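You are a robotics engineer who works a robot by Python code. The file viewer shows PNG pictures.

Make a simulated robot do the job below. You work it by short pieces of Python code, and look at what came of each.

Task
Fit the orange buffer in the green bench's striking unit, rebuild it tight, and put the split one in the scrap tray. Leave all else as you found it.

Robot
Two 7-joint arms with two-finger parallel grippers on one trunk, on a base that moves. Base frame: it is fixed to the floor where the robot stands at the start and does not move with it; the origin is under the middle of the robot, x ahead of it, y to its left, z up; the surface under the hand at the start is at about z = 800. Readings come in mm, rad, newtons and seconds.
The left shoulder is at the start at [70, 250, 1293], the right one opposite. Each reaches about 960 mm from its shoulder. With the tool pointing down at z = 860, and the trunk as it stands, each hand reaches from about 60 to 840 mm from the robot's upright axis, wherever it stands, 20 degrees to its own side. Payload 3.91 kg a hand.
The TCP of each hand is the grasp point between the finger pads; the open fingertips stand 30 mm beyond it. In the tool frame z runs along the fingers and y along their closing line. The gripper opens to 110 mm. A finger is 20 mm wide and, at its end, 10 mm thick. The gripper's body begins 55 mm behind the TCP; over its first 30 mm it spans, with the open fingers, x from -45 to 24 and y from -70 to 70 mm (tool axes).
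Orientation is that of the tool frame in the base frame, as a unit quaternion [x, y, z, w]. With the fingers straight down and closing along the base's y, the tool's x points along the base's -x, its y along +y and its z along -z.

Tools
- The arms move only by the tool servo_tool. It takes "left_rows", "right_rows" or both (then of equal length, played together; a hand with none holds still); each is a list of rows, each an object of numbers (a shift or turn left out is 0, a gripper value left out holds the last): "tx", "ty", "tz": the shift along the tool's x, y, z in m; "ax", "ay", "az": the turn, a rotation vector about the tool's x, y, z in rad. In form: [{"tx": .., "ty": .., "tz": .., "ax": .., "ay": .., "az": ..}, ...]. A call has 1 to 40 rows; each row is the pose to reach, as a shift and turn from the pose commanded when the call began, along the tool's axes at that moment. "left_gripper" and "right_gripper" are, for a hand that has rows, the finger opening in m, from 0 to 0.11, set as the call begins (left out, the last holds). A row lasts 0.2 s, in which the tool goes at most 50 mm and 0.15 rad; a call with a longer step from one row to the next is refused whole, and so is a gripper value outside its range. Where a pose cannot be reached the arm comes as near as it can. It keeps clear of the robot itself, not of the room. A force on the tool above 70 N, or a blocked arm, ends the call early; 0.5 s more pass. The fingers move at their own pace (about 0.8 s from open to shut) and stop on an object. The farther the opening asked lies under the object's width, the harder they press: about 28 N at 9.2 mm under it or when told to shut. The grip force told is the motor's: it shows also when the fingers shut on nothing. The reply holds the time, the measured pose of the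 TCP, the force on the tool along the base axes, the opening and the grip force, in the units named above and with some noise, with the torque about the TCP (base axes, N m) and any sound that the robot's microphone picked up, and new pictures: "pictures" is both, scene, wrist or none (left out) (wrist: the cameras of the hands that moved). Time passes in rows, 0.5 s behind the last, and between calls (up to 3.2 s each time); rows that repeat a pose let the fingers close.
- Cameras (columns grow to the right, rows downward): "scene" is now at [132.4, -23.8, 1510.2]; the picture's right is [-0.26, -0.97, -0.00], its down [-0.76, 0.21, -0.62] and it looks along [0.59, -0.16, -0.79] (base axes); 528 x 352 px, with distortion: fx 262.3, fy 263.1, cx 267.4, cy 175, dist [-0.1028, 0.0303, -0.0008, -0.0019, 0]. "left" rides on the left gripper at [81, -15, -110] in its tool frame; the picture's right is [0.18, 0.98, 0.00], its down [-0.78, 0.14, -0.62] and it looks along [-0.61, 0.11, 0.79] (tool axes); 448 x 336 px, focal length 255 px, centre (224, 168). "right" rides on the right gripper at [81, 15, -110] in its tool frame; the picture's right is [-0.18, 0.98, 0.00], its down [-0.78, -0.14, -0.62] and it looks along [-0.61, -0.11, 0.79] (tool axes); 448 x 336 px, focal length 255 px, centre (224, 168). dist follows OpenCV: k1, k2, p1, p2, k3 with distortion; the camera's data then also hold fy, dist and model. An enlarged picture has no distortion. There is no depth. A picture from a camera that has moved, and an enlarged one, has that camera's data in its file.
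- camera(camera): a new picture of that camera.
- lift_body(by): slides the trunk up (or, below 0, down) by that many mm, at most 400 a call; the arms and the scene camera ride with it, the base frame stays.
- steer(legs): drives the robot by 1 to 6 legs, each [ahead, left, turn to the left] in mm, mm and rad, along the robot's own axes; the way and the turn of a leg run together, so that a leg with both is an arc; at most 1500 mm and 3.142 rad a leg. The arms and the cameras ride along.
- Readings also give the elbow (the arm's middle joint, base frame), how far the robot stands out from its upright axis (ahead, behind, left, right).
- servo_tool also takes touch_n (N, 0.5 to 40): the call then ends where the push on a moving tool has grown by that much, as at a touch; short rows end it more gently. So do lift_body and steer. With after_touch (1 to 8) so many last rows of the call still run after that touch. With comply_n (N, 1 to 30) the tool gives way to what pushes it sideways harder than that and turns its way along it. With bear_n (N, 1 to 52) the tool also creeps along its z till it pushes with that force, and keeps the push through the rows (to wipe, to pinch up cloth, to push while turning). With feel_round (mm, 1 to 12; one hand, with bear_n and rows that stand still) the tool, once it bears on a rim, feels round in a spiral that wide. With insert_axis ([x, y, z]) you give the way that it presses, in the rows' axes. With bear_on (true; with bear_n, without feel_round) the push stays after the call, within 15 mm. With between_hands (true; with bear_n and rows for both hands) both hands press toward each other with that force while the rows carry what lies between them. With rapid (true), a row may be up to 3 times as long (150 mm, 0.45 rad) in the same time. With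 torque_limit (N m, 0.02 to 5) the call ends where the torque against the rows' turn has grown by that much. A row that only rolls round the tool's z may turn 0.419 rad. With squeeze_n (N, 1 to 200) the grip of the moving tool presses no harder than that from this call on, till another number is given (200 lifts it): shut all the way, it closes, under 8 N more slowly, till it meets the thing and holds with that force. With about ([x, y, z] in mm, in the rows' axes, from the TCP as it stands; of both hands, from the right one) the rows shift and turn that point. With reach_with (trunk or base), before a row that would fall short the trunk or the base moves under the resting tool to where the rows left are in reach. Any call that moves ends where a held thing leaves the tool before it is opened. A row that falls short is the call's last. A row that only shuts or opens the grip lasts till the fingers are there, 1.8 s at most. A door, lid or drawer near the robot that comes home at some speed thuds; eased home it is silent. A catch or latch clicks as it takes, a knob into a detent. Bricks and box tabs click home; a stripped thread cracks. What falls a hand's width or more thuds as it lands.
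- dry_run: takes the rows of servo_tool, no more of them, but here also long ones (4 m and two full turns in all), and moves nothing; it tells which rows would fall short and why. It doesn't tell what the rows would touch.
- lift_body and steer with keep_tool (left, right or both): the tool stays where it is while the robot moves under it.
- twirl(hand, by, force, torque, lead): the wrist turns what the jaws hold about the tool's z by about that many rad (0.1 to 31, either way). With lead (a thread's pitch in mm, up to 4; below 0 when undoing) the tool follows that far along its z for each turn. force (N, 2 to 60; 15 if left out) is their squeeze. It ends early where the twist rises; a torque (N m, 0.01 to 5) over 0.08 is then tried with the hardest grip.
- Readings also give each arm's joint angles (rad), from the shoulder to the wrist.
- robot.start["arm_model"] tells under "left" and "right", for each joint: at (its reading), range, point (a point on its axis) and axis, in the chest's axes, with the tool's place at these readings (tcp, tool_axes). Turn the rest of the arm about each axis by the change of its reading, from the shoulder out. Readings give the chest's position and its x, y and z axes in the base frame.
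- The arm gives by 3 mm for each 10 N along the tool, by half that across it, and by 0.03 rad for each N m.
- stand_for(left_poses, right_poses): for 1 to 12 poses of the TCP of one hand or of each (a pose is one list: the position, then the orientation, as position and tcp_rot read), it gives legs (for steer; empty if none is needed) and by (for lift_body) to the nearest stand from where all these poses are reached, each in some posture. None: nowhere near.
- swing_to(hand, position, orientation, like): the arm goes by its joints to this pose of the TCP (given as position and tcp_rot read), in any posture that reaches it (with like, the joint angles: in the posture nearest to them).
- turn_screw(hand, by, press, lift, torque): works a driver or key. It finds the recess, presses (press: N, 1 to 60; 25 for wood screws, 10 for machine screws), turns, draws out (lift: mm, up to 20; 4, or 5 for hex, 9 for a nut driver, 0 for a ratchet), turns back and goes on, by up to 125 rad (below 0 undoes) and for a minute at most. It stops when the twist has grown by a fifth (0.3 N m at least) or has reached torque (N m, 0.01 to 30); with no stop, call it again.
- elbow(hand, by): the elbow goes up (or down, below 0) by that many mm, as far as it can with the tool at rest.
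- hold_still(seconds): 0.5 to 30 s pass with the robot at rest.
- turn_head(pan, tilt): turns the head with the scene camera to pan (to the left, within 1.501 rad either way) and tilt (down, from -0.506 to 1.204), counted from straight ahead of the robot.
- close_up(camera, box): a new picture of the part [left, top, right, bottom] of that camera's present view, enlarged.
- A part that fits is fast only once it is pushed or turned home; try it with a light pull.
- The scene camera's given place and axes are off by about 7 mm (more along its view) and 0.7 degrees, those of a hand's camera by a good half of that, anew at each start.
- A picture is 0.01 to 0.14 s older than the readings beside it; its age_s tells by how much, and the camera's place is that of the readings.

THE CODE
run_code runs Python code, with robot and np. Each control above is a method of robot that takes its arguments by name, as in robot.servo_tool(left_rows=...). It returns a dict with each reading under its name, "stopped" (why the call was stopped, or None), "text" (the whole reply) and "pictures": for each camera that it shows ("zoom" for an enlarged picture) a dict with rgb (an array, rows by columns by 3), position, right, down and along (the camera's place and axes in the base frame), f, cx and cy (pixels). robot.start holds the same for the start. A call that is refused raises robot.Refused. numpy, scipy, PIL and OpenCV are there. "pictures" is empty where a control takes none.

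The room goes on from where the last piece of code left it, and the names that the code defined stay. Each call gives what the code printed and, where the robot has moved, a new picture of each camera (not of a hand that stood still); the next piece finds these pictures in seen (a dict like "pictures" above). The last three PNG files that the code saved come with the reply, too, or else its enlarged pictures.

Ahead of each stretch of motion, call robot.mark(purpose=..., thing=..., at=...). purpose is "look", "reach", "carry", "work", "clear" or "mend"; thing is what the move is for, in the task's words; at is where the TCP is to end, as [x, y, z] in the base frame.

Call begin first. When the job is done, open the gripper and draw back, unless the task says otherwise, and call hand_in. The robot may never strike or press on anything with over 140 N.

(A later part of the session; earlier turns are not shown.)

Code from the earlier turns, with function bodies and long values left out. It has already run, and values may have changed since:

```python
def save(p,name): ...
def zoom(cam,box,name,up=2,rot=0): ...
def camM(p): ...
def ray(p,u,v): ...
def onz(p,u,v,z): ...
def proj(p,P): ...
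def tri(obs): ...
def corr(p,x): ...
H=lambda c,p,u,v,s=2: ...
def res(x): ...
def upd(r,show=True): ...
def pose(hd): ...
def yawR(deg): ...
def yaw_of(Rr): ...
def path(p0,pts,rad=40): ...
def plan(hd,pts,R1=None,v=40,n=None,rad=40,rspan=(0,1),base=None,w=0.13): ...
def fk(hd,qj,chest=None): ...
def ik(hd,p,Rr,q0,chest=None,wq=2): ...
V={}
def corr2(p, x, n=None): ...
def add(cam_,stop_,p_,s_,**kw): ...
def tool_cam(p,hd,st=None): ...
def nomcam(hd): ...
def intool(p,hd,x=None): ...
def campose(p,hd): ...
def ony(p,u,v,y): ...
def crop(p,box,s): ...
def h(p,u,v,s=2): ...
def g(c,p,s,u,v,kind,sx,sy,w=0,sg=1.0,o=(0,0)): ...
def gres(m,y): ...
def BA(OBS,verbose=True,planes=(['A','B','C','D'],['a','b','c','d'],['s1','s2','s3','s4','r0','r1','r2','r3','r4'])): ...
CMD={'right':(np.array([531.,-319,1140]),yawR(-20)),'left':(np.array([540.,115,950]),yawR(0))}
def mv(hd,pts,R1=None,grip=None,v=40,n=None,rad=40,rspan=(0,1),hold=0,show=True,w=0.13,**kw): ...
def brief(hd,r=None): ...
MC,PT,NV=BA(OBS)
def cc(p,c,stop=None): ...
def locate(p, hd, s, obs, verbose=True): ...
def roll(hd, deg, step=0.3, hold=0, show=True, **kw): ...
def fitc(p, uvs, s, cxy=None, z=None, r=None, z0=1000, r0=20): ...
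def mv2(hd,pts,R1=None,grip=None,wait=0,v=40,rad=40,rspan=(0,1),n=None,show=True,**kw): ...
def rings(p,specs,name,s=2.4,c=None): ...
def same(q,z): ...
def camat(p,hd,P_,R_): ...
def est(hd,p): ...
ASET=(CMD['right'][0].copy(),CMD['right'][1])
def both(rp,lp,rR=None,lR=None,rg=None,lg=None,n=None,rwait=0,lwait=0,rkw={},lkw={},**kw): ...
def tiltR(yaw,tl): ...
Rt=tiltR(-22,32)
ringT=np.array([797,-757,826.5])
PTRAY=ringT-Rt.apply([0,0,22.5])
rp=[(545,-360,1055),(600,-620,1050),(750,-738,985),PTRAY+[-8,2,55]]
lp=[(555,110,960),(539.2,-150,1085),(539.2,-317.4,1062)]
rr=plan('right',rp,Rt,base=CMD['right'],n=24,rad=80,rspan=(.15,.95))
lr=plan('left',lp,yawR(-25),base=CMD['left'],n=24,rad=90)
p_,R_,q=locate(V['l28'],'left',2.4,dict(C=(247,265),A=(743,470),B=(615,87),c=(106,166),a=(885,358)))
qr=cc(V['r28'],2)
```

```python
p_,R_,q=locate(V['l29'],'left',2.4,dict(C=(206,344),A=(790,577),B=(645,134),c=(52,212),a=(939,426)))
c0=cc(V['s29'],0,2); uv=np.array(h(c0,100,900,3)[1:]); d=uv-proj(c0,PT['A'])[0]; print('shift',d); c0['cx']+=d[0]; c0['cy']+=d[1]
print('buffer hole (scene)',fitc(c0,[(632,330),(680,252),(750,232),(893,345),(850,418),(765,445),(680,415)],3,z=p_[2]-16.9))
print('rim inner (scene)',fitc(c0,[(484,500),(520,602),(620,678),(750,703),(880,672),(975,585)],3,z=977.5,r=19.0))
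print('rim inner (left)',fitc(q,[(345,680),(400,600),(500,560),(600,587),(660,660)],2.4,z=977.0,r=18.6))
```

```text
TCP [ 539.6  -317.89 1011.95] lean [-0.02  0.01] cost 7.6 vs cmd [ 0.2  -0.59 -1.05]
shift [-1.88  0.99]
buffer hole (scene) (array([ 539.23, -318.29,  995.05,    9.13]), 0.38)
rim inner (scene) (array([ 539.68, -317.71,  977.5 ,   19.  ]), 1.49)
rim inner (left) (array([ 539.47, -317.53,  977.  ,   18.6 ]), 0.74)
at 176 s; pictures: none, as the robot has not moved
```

```python
CMD['left']=(p_.copy(),CMD['left'][1])
robot.mark(purpose='carry',thing='orange buffer (left), split buffer (right)',at=[539.7,-317.35,1004])
r=both([PTRAY+[0,0,1.5]],[(539.7,-317.35,1009.5),(539.7,-317.35,1001.5)],rkw=dict(n=4),lkw=dict(n=8,rad=1),touch_n=5)
V['l30']=zoom('left',[130,0,320,142],'a.png',2.4)
V['s30']=zoom('scene',[266,174,306,204],'c.png',3)
```

```text
STOPPED stopped in row 8 (left hand): the force on the tool changed by as much as was asked; the commanded pose now lies on the row's line, as far along as the tool got
right t 178.1 p [ 782.6 -753.3  846.2] yaw -22.5 lean [ 27.88 -11.38] F [0.2, -0.1, 1.7] T [0.04, 0.01, 0.0] w 34.7 gf 27.9 j [0.956, 0.873, -1.239, 0.899, -2.093, 0.712, -2.566] el [342.4, -695.5, 1144.9]
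   > stopped in row 8 (left hand): the force on the tool changed by as much as was asked; the commanded pose now lies on the row's line, as far along as the tool got
left t 178.1 p [ 539.4 -317.3 1006.1] yaw -25.0 lean [-0.02 -0.11] F [-0.8, -0.2, -1.5] T [-0.03, 0.05, 0.02] w 34.2 gf 28.2 j [1.564, -0.094, -1.817, 1.47, -1.557, 1.321, -2.016] el [511.8, 43.0, 1288.7]
   > stopped in row 8 (left hand): the force on the tool changed by as much as was asked; the commanded pose now lies on the row's line, as far along as the tool got
a.png 2.36 times; it has an f, cx and cy of its own (336, 448, 3) 600.4 221.6 396.1
c.png 11.80 times; it has an f, cx and cy of its own (354, 528, 3) 3096.3 43.2 11.5
at 178 s; pictures: scene, right, left, a.png, c.png
```

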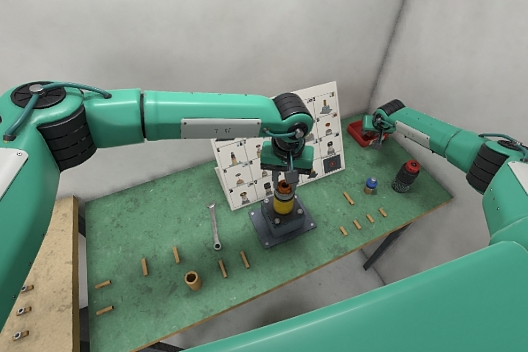

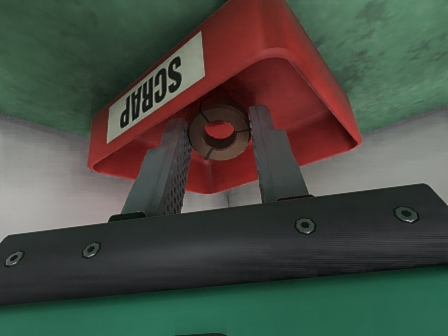

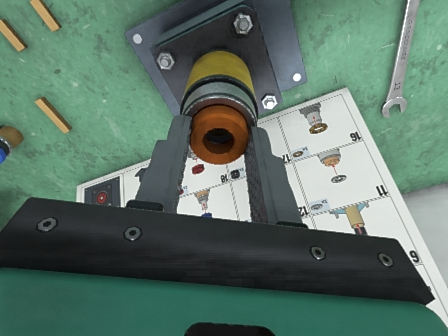

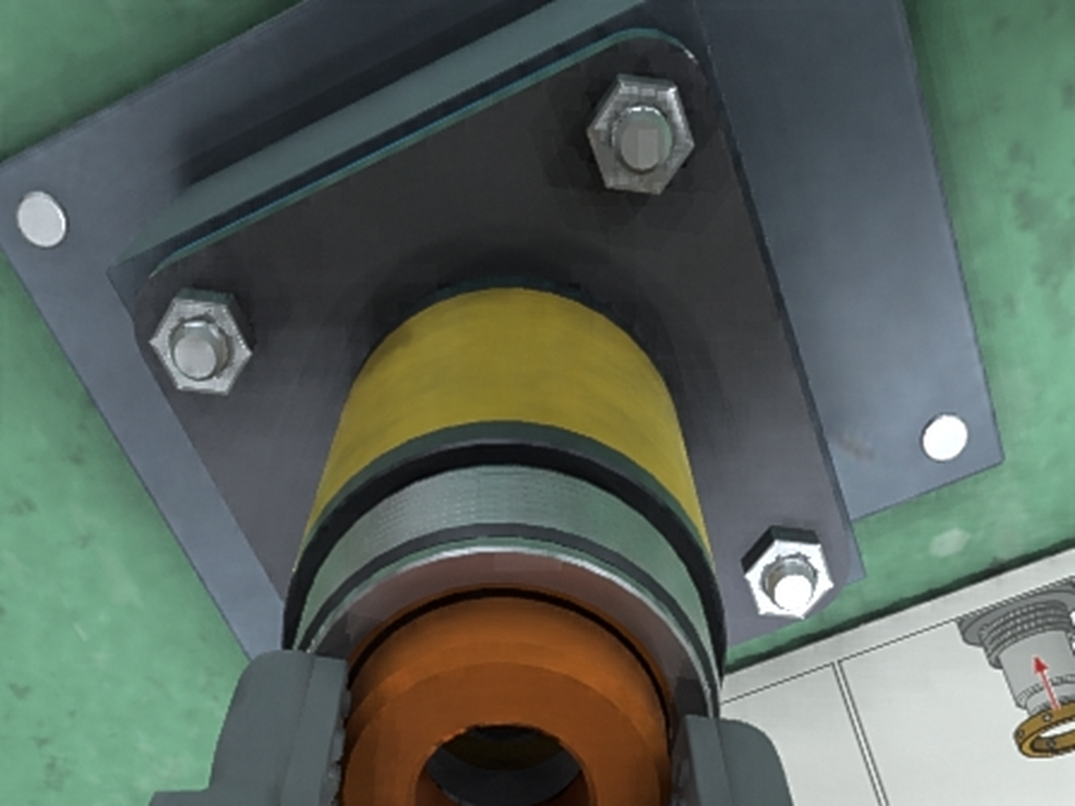

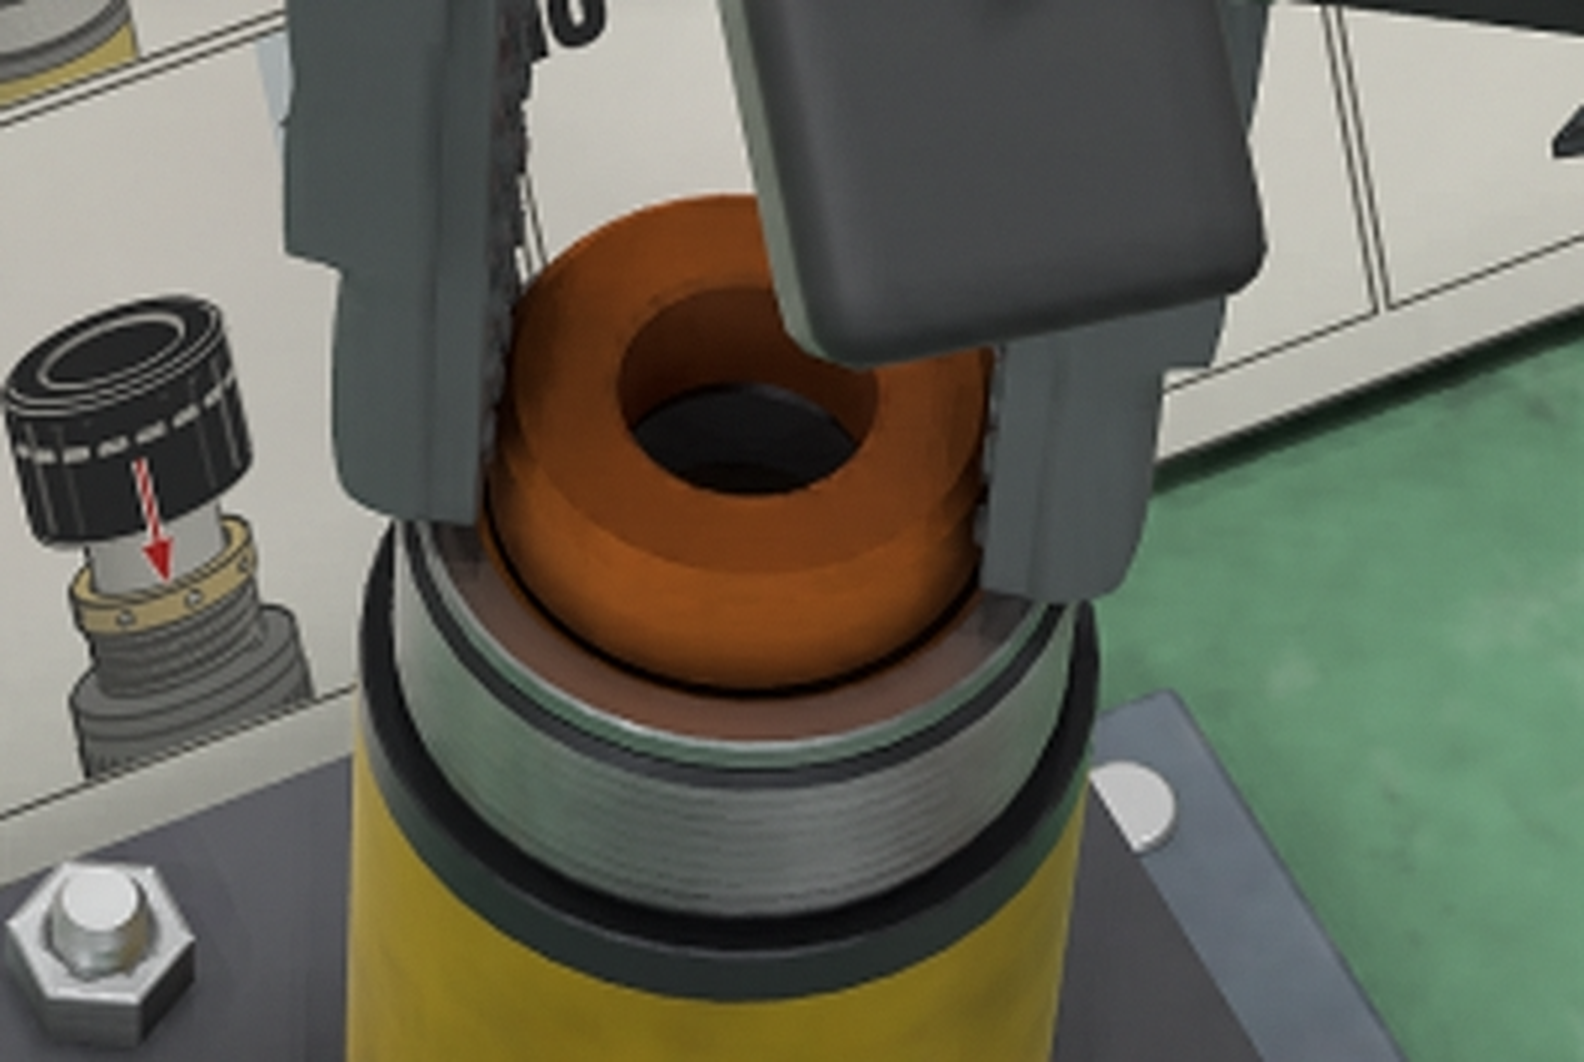

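```python
p_,R_,q=locate(V['l30'],'left',2.4,dict(C=(196,355),A=(793,593),B=(643,144),c=(42,219),a=(945,437)))
CMD['left']=(p_.copy(),yawR(-25)); CMD['right']=(PTRAY+[0,0,1.5],Rt)
robot.mark(purpose='work',thing='orange buffer',at=list(p_+[0,0,-3]))
r=mv('left',[p_+[0,0,-3]],n=2,hold=2)
V['s31']=zoom('scene',[266,174,306,204],'c.png',3)
```

```text
TCP [ 539.69 -317.02 1005.88] lean [-0.04 -0.17] cost 4.1 vs cmd [ 0.29  0.28 -0.22]
left t 179.0 p [ 539.3 -317.4 1006.1] yaw -25.0 lean [ 0.11 -0.02] F [-1.5, -0.8, 7.1] T [0.03, 0.01, 0.02] w 34.2 gf 28.3 j [1.562, -0.094, -1.819, 1.468, -1.559, 1.321, -2.016] el [511.8, 43.0, 1288.7]
   > left_mean force: [-1.56, 0.1, 6.27]
   > right_mean force: [-0.12, 0.23, -0.12]
c.png 11.80 times; it has an f, cx and cy of its own (354, 528, 3) 3096.3 43.2 11.5
at 179 s; pictures: scene, c.png
```

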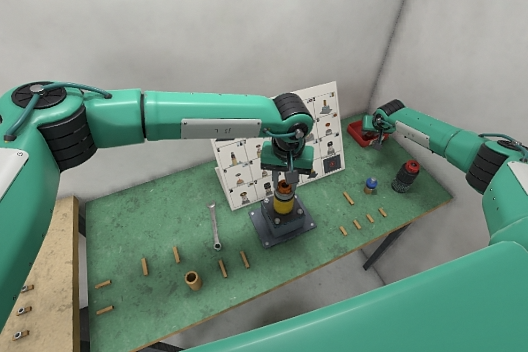

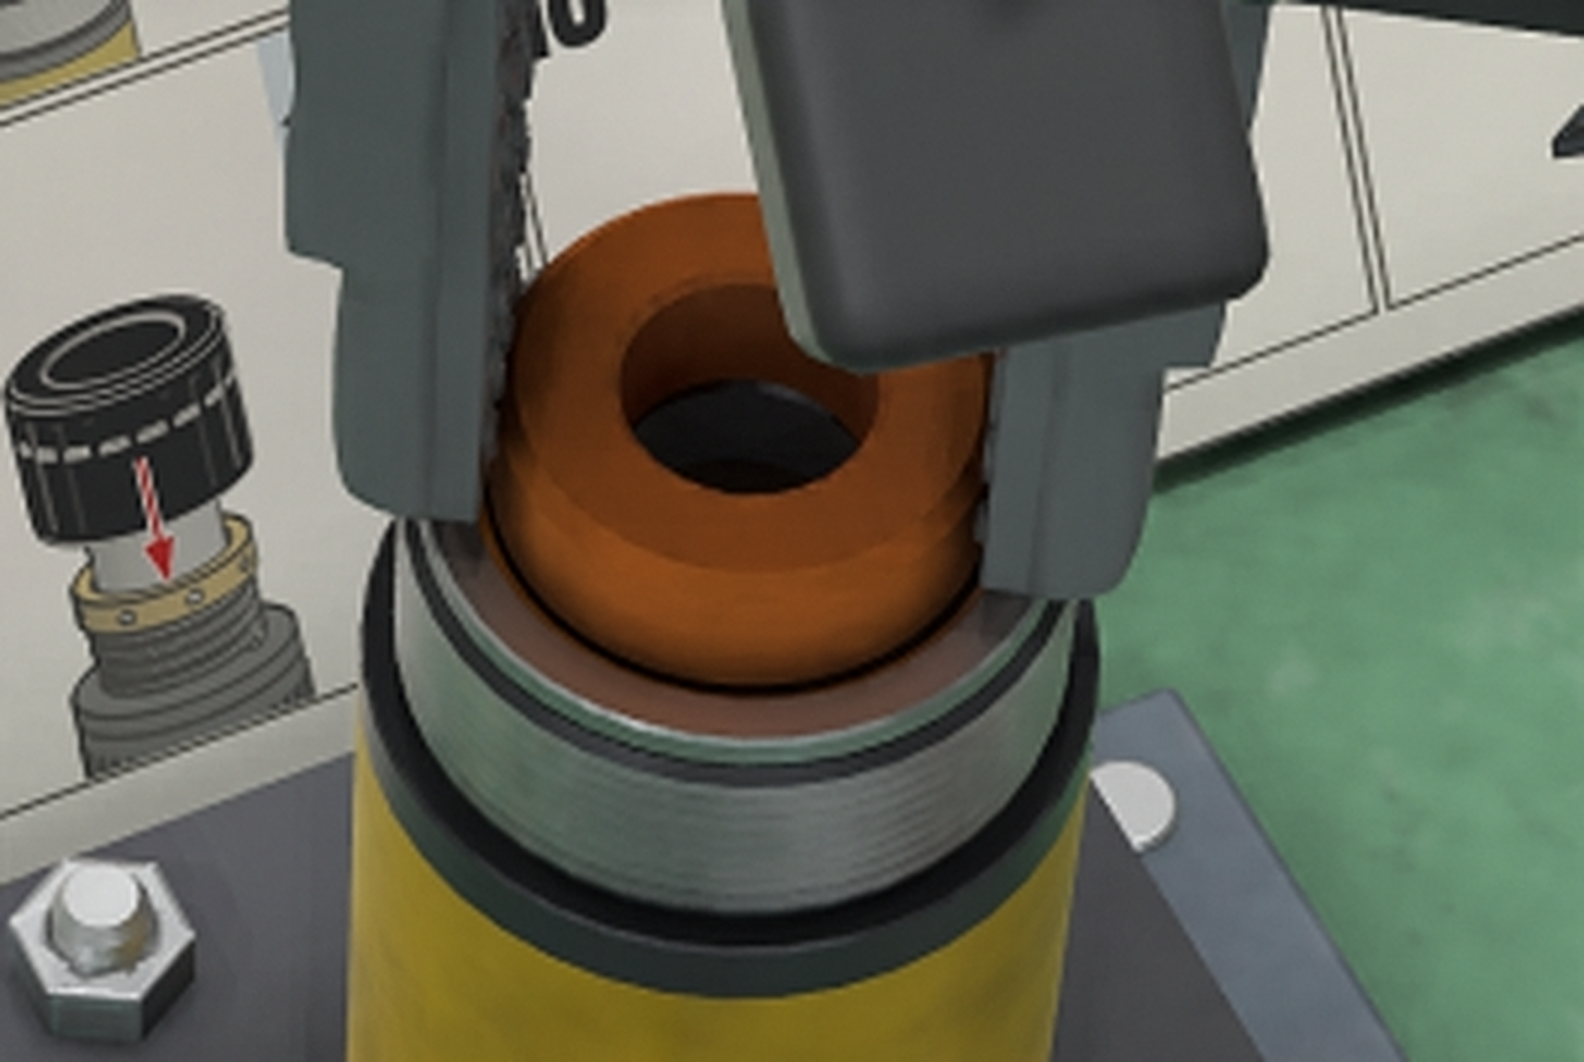

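```python
robot.mark(purpose='clear',thing='orange buffer (left), split buffer (right)',at=[539.7,-317,1050])
pl=CMD['left'][0]
rr=[{}]*3+plan('right',[PTRAY+[-15,4,65]],Rt,base=CMD['right'],n=5)
lr=[dict(tz=-0.002)]*3+[dict(r_,tz=r_['tz']-0.002) for r_ in plan('left',[pl+[0,0,45]],base=CMD['left'],n=5)]
r=upd(robot.servo_tool(right_rows=rr,left_rows=lr,right_gripper=0.048,left_gripper=0.046),False); brief('right'); brief('left')
CMD['right']=(PTRAY+[-15,4,65],Rt); CMD['left']=(pl+[0,0,47],CMD['left'][1])
V['l32']=zoom('left',[130,0,320,142],'a.png',2.4)
V['s32']=zoom('scene',[266,174,306,204],'c.png',3)
```

```text
right t 181.1 p [ 767.7 -749.6  908.3] yaw -22.6 lean [ 27.96 -11.42] F [-0.6, 0.1, 0.4] T [0.0, -0.01, -0.03] w 47.6 gf 0.1 j [1.0, 0.998, -1.232, 1.122, -2.121, 0.831, -2.478] el [316.6, -726.6, 1174.6]
left t 181.1 p [ 540.4 -318.1 1050. ] yaw -25.0 lean [ 0.11 -0.02] F [-0.5, 0.1, 0.0] T [0.02, 0.06, 0.01] w 46.0 gf 0.1 j [1.621, -0.08, -1.763, 1.496, -1.51, 1.375, -2.012] el [511.2, 48.7, 1314.6]
a.png 2.36 times; it has an f, cx and cy of its own (336, 448, 3) 600.4 221.6 396.1
c.png 11.80 times; it has an f, cx and cy of its own (354, 528, 3) 3096.3 43.2 11.5
at 181 s; pictures: scene, right, left, a.png, c.png
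```

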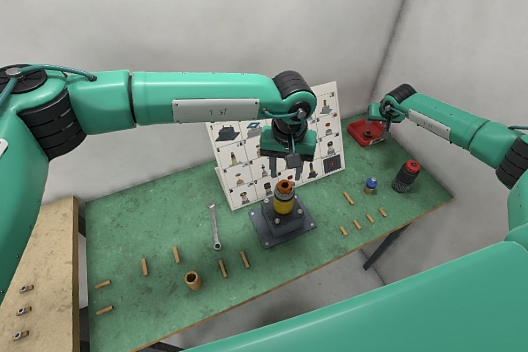

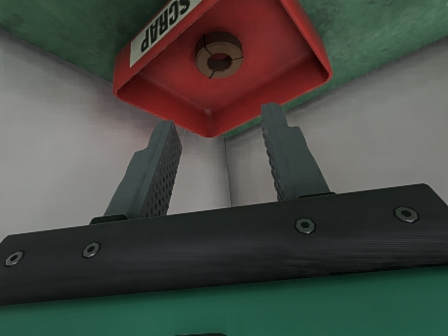

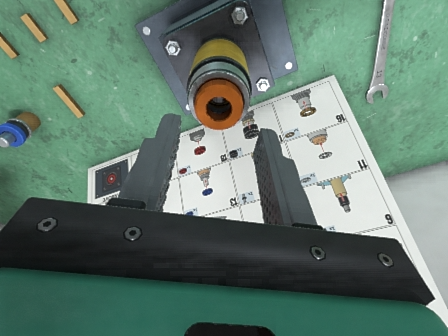

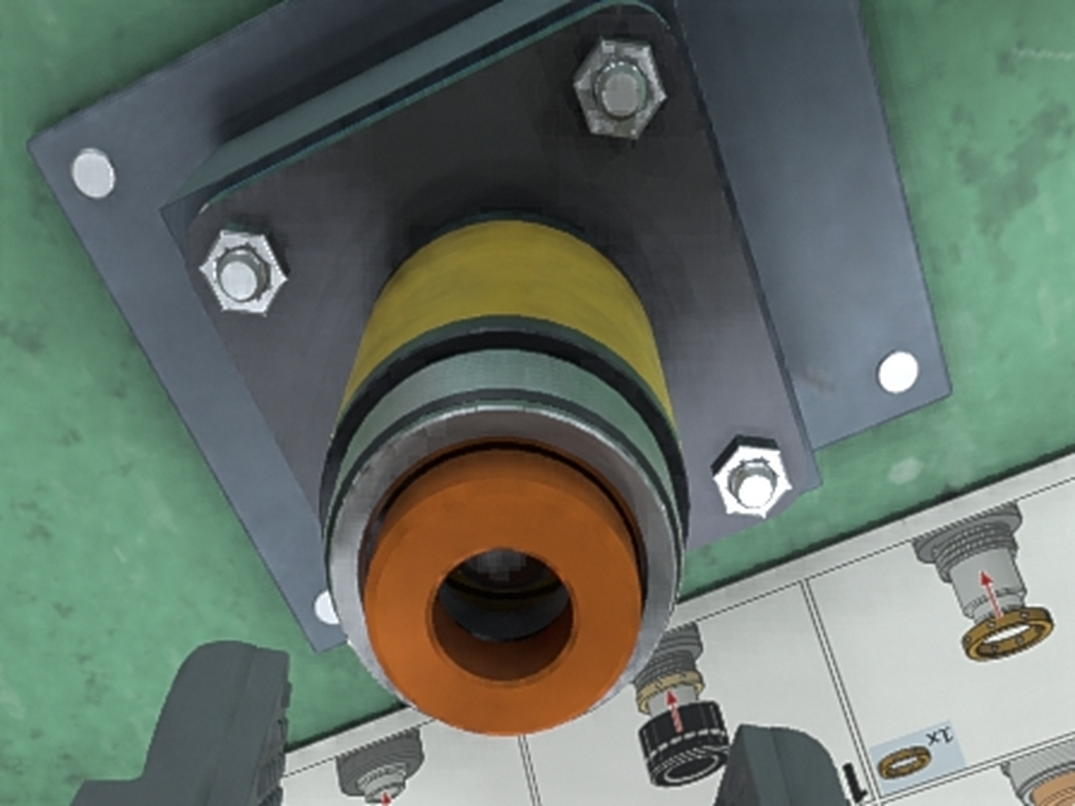

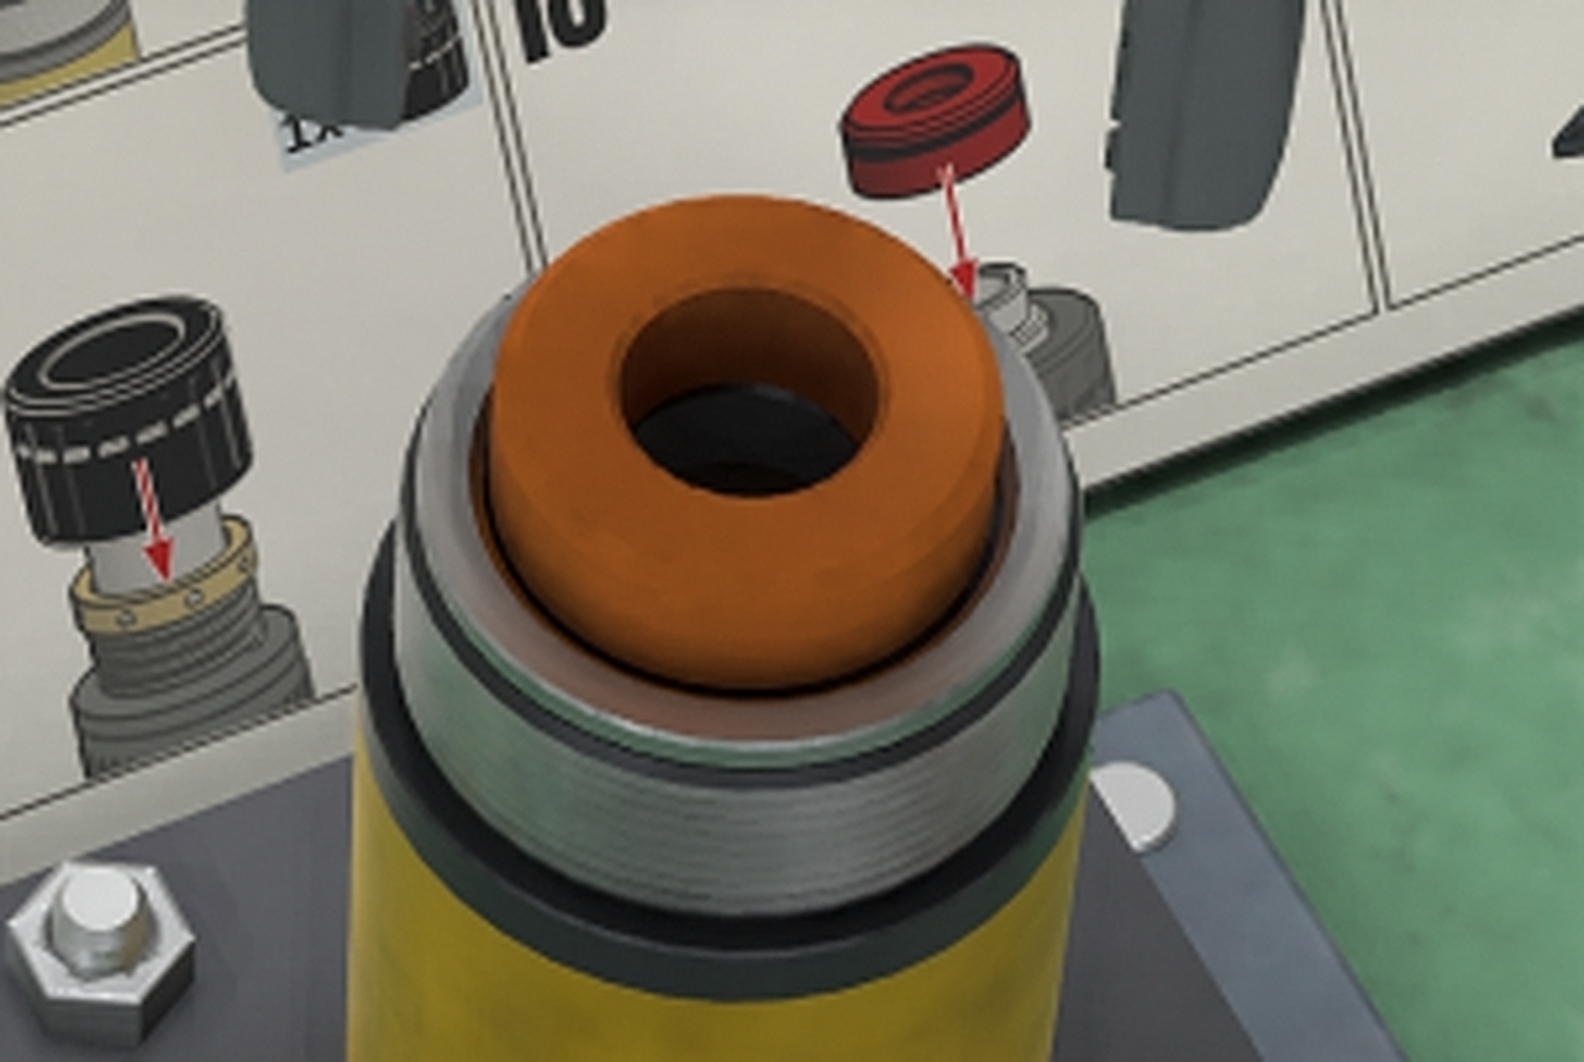

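```python
p_,R_,q=locate(V['l32'],'left',2.4,dict(C=(238,278),A=(756,491),B=(622,94),c=(94,173),a=(898,372)))
c0=cc(V['s32'],0,2); uv=np.array(h(c0,100,899,3)[1:]); d=uv-proj(c0,PT['A'])[0]; c0['cx']+=d[0]; c0['cy']+=d[1]
c1=cc(V['s24'],0,2); uv=np.array(h(c1,128,891,3)[1:]); d=uv-proj(c1,PT['A'])[0]; c1['cx']+=d[0]; c1['cy']+=d[1]
for z in(987.5,988.5,989.5):
    print(z,'left',fitc(q,[(432,615),(503,548),(574,617),(502,681)],2.4,z=z)[0],'scene',fitc(c0,[(620,385),(740,288),(879,398),(755,497),(660,465),(835,315)],3,z=z)[0],'old scene',fitc(c1,[(656,382),(778,284),(915,395),(792,494),(696,462),(872,312)],3,z=z)[0])
robot.mark(purpose='reach',thing='anvil with blue ring and washer',at=[564.7,-627.5,915])
r=both([(745,-735,985),(590,-645,1000),(564.7,-627.5,960),(564.7,-627.5,915)],[(535,-290,1085),(480,120,1080)],ASET[1],yawR(0),rg=44,rkw=dict(n=18,rad=50,rspan=(.05,.75)),lkw=dict(n=16,rad=60))
V['r33']=zoom('right',[164,60,284,180],'a.png',3)
```

```text
TCP [ 539.86 -316.7  1050.2 ] lean [-0.04 -0.05] cost 2.3 vs cmd [0.17 0.32 0.32]
987.5 left [ 540.2  -317.39  987.5     9.21] scene [ 540.03 -318.01  987.5     9.13] old scene [ 539.53 -318.    987.5     9.16]
988.5 left [ 539.75 -317.25  988.5     9.16] scene [ 539.34 -317.73  988.5     9.11] old scene [ 538.85 -317.72  988.5     9.15]
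989.5 left [ 539.3  -317.11  989.5     9.1 ] scene [ 538.66 -317.46  989.5     9.09] old scene [ 538.16 -317.43  989.5     9.13]
right t 185.6 p [ 562.7 -626.2  914.6] yaw -25.2 lean [0.39 0.15] F [0.6, 0.3, 0.3] T [0.01, 0.01, -0.02] w 43.9 gf 0.0 j [0.916, 1.246, -1.264, 1.719, -1.822, 1.279, -2.224] el [231.1, -772.4, 1212.8]
left t 185.6 p [ 478.5  119.6 1079.4] yaw -0.2 lean [-0.11  0.  ] F [0.0, 0.6, 0.2] T [0.0, 0.03, 0.0] w 46.0 gf 0.1 j [1.754, 1.096, -1.864, 2.271, -1.592, 1.417, -1.979] el [313.5, 444.9, 1326.7]
a.png 2.80 times; it has an f, cx and cy of its own (336, 448, 3) 713.0 224.0 302.4
at 186 s; pictures: scene, right, left, a.png
```

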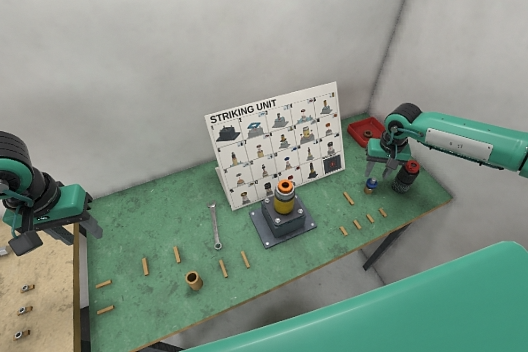

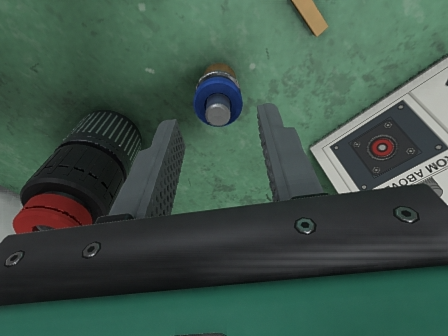

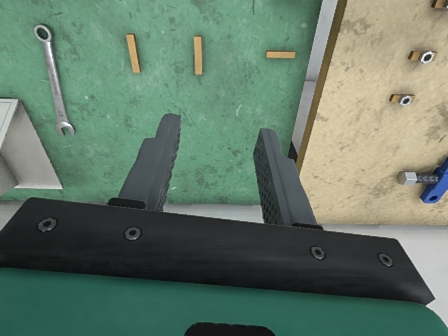

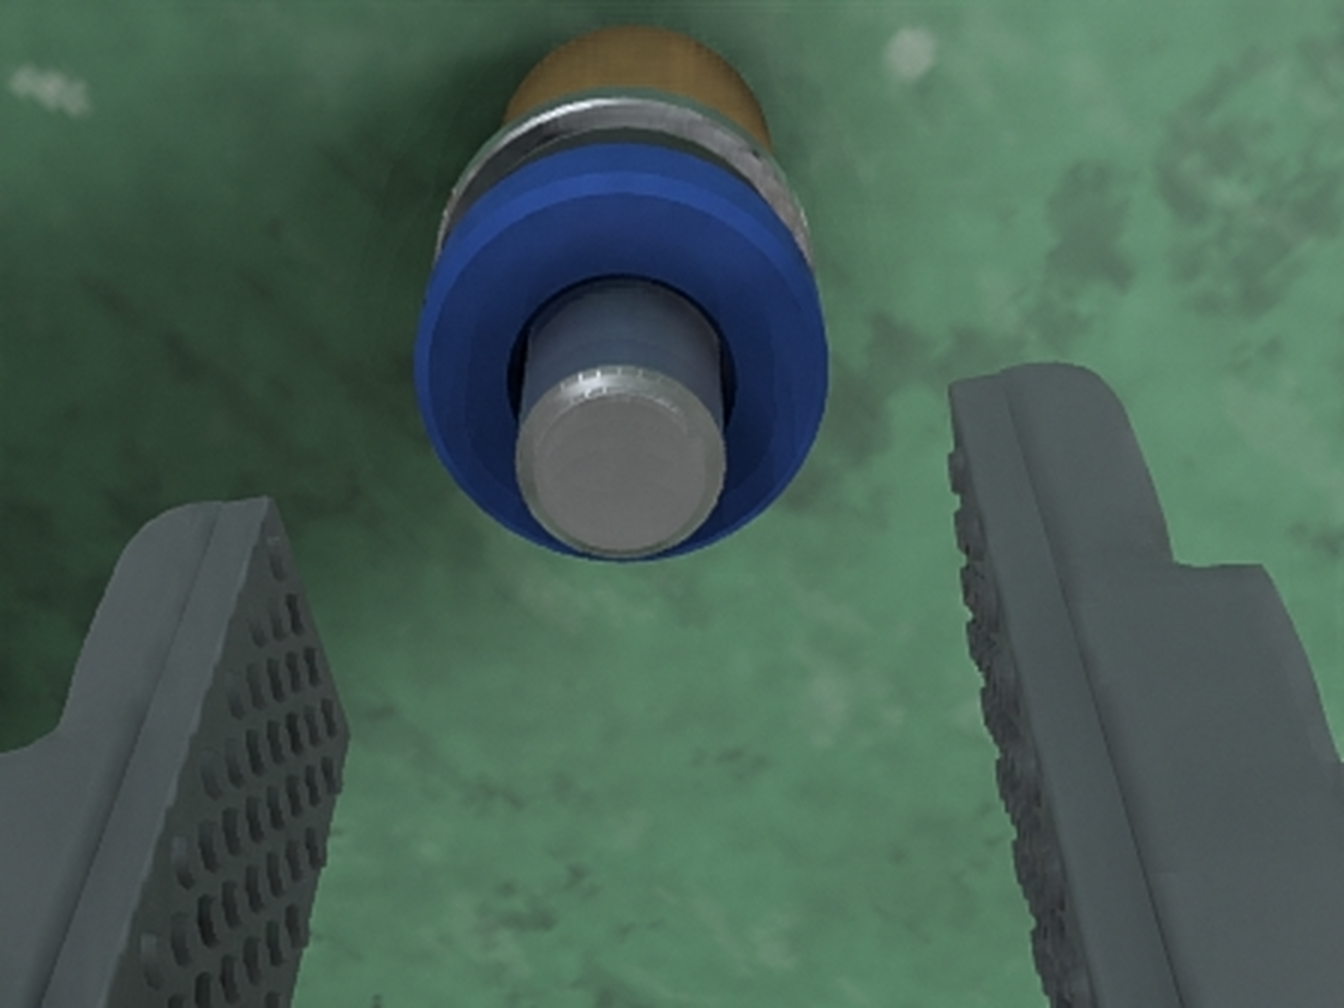

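```python
P_,R_=est('right',V['r33']); q=camat(V['r33'],'right',P_,R_); print(P_)
bl=[(414,362),(450,485),(530,543),(715,543),(795,485),(829,365),(480,228),(622,171),(765,230)]
b=fitc(q,bl,3,z=833.7+21.2); print('blue',b); a=fitc(q,[(532,472),(620,396),(710,472),(620,551)],3,z=872.2); print('anvil',a)
c=(b[0][:2]+a[0][:2])/2
CMD['right']=(P_.copy(),CMD['right'][1])
robot.mark(purpose='reach',thing='anvil with blue ring and washer',at=[*c,858.2])
r=mv('right',[(*c,895),(*c,858.2)],grip=40,v=14,rad=5)
V['r34']=zoom('right',[164,60,284,180],'a.png',3)
V['s34']=zoom('scene',[352,168,392,198],'b.png',3)
```

```text
read [ 562.7 -626.2  914.6] cam [ 562.94 -625.91  913.74] cmd [ 564.7 -627.5  915. ] lean [0.39 0.15] [0.38 0.13]
[ 563.45 -626.54  914.45]
blue (array([ 564.59, -628.65,  854.9 ,   17.04]), 0.77)
anvil (array([ 564.53, -628.39,  872.2 ,    6.58]), 0.65)
right t 187.1 p [ 563.1 -629.4  856.7] yaw -25.2 lean [0.41 0.26] F [0.3, 0.3, 0.3] T [0.03, 0.01, 0.02] w 39.6 gf 0.1 j [0.85, 1.19, -1.292, 1.63, -1.862, 1.185, -2.243] el [244.9, -760.3, 1187.7]
a.png 2.80 times; it has an f, cx and cy of its own (336, 448, 3) 713.0 224.0 302.4
b.png 11.53 times; it has an f, cx and cy of its own (354, 528, 3) 3024.5 -967.4 82.0
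at 187 s; pictures: scene, right, a.png, b.png
```

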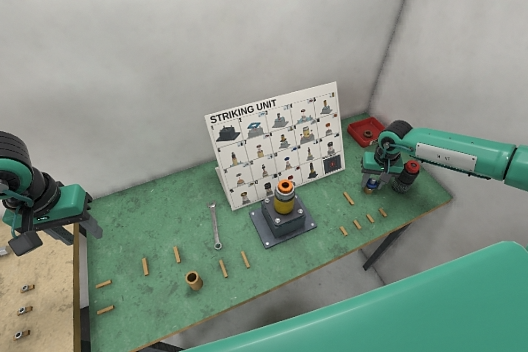

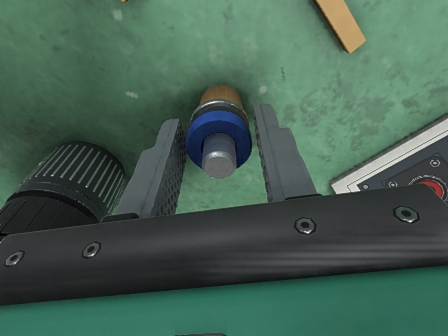

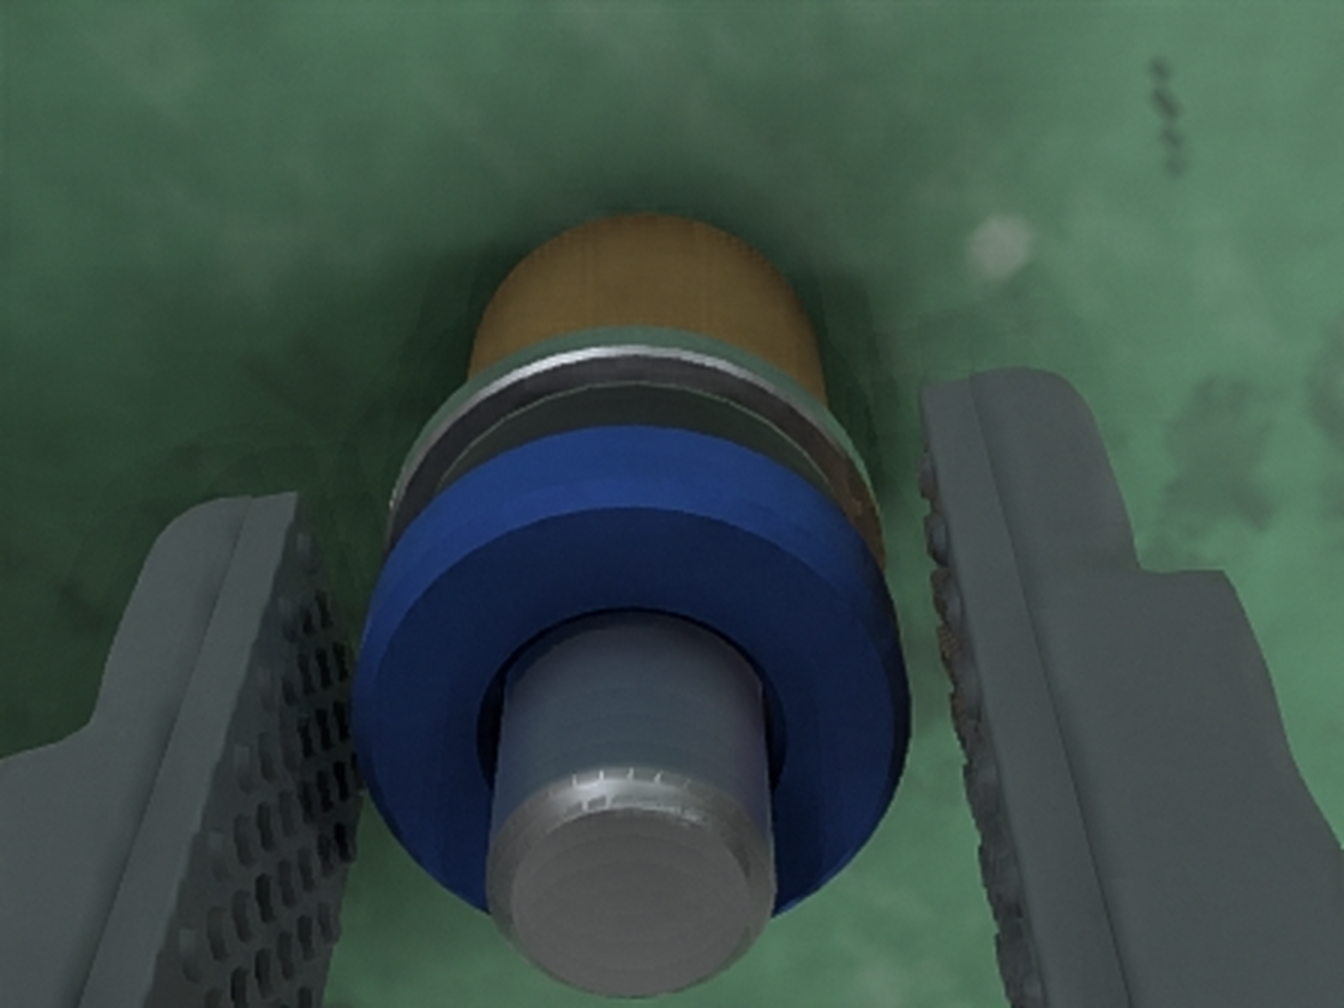

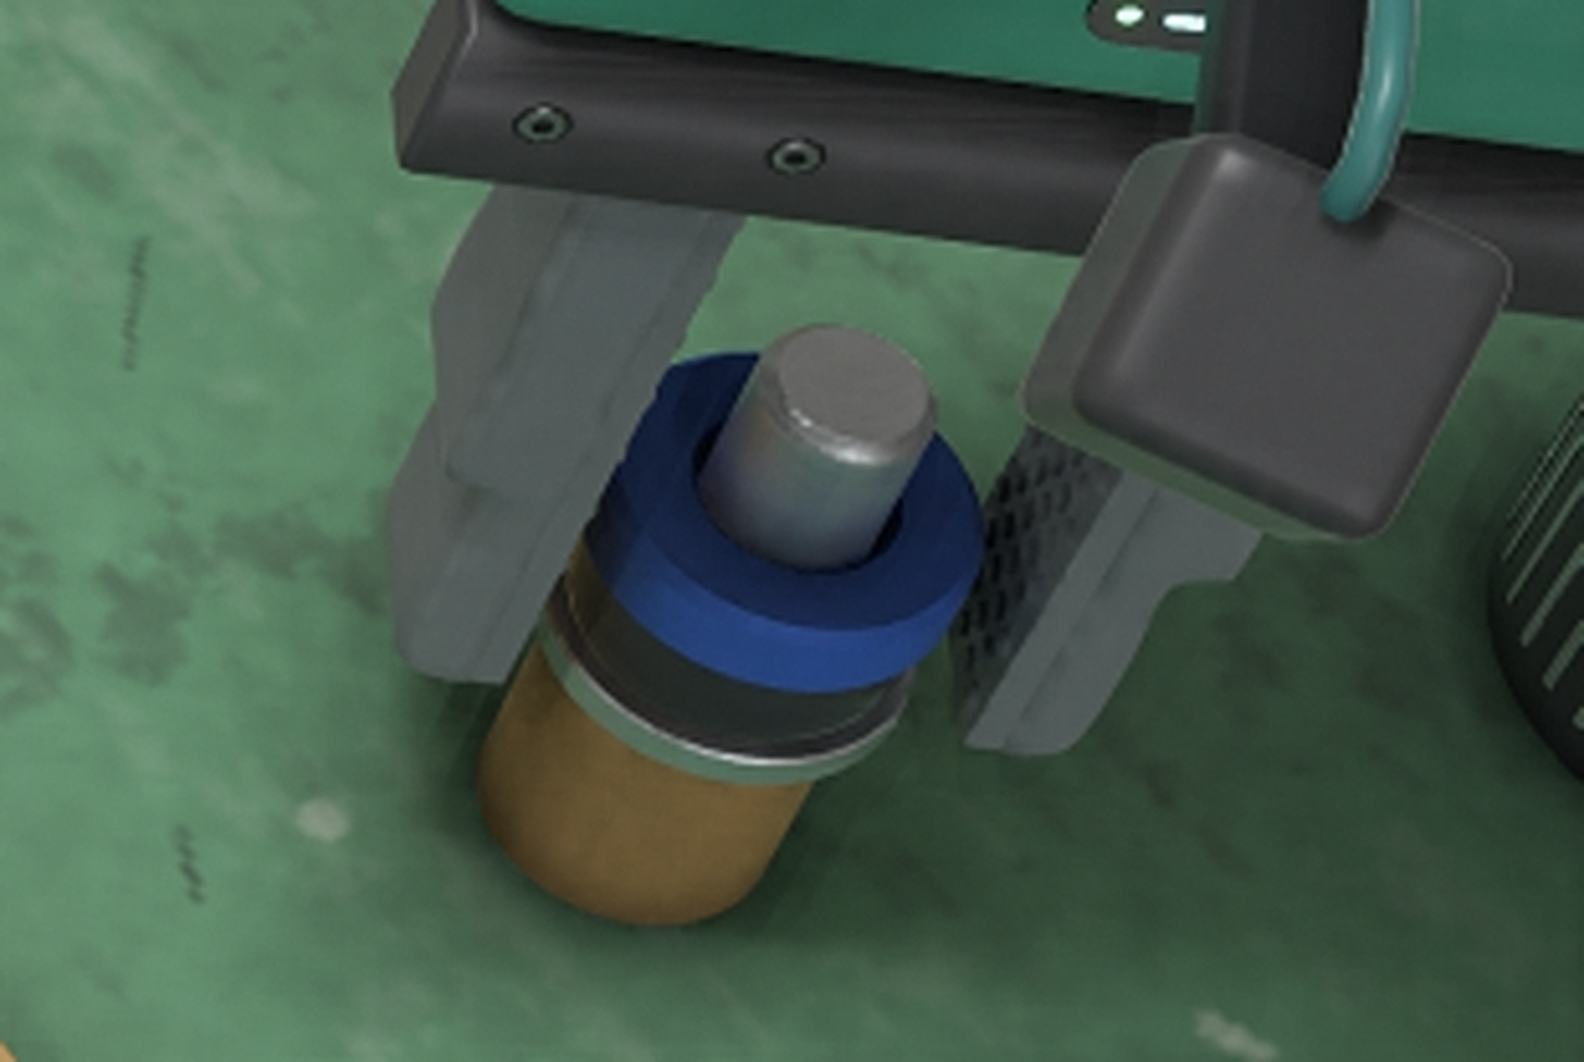

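```python
tgt=CMD['right'][0]+CMD['right'][1].apply([0,0.5,0])
rows=plan('right',[tgt],n=2,base=CMD['right'])
r=upd(robot.servo_tool(right_rows=rows+[rows[-1]]*3,right_gripper=0.0),False); brief('right'); CMD['right']=(tgt,CMD['right'][1])
robot.mark(purpose='carry',thing='anvil with blue ring and washer',at=[539.5,-317.4,1013])
r=mv('right',[tgt+[0,0,11]],n=3)
V['r35']=zoom('right',[164,60,284,180],'a.png',3)
V['s35']=zoom('scene',[352,168,392,198],'b.png',3)
```

```text
right t 188.5 p [ 563.  -629.3  856.9] yaw -25.2 lean [0.41 0.26] F [-1.2, -0.1, 0.3] T [-0.02, -0.02, -0.03] w 33.1 gf 27.8 j [0.85, 1.19, -1.292, 1.628, -1.862, 1.185, -2.244] el [244.9, -760.3, 1187.7]
   > left_mean force: [0.0, -0.1, 0.06]
   > right_mean force: [-0.19, 0.04, 0.59]
right t 189.4 p [ 564.  -628.8  868.3] yaw -25.1 lean [0.3  0.29] F [-0.2, 0.4, -1.5] T [0.04, 0.04, -0.01] w 33.1 gf 28.3 j [0.86, 1.203, -1.285, 1.648, -1.855, 1.204, -2.241] el [242.2, -765.2, 1194.5]
a.png 2.80 times; it has an f, cx and cy of its own (336, 448, 3) 713.0 224.0 302.4
b.png 11.53 times; it has an f, cx and cy of its own (354, 528, 3) 3024.5 -967.4 82.0
at 189 s; pictures: scene, right, a.png, b.png
```

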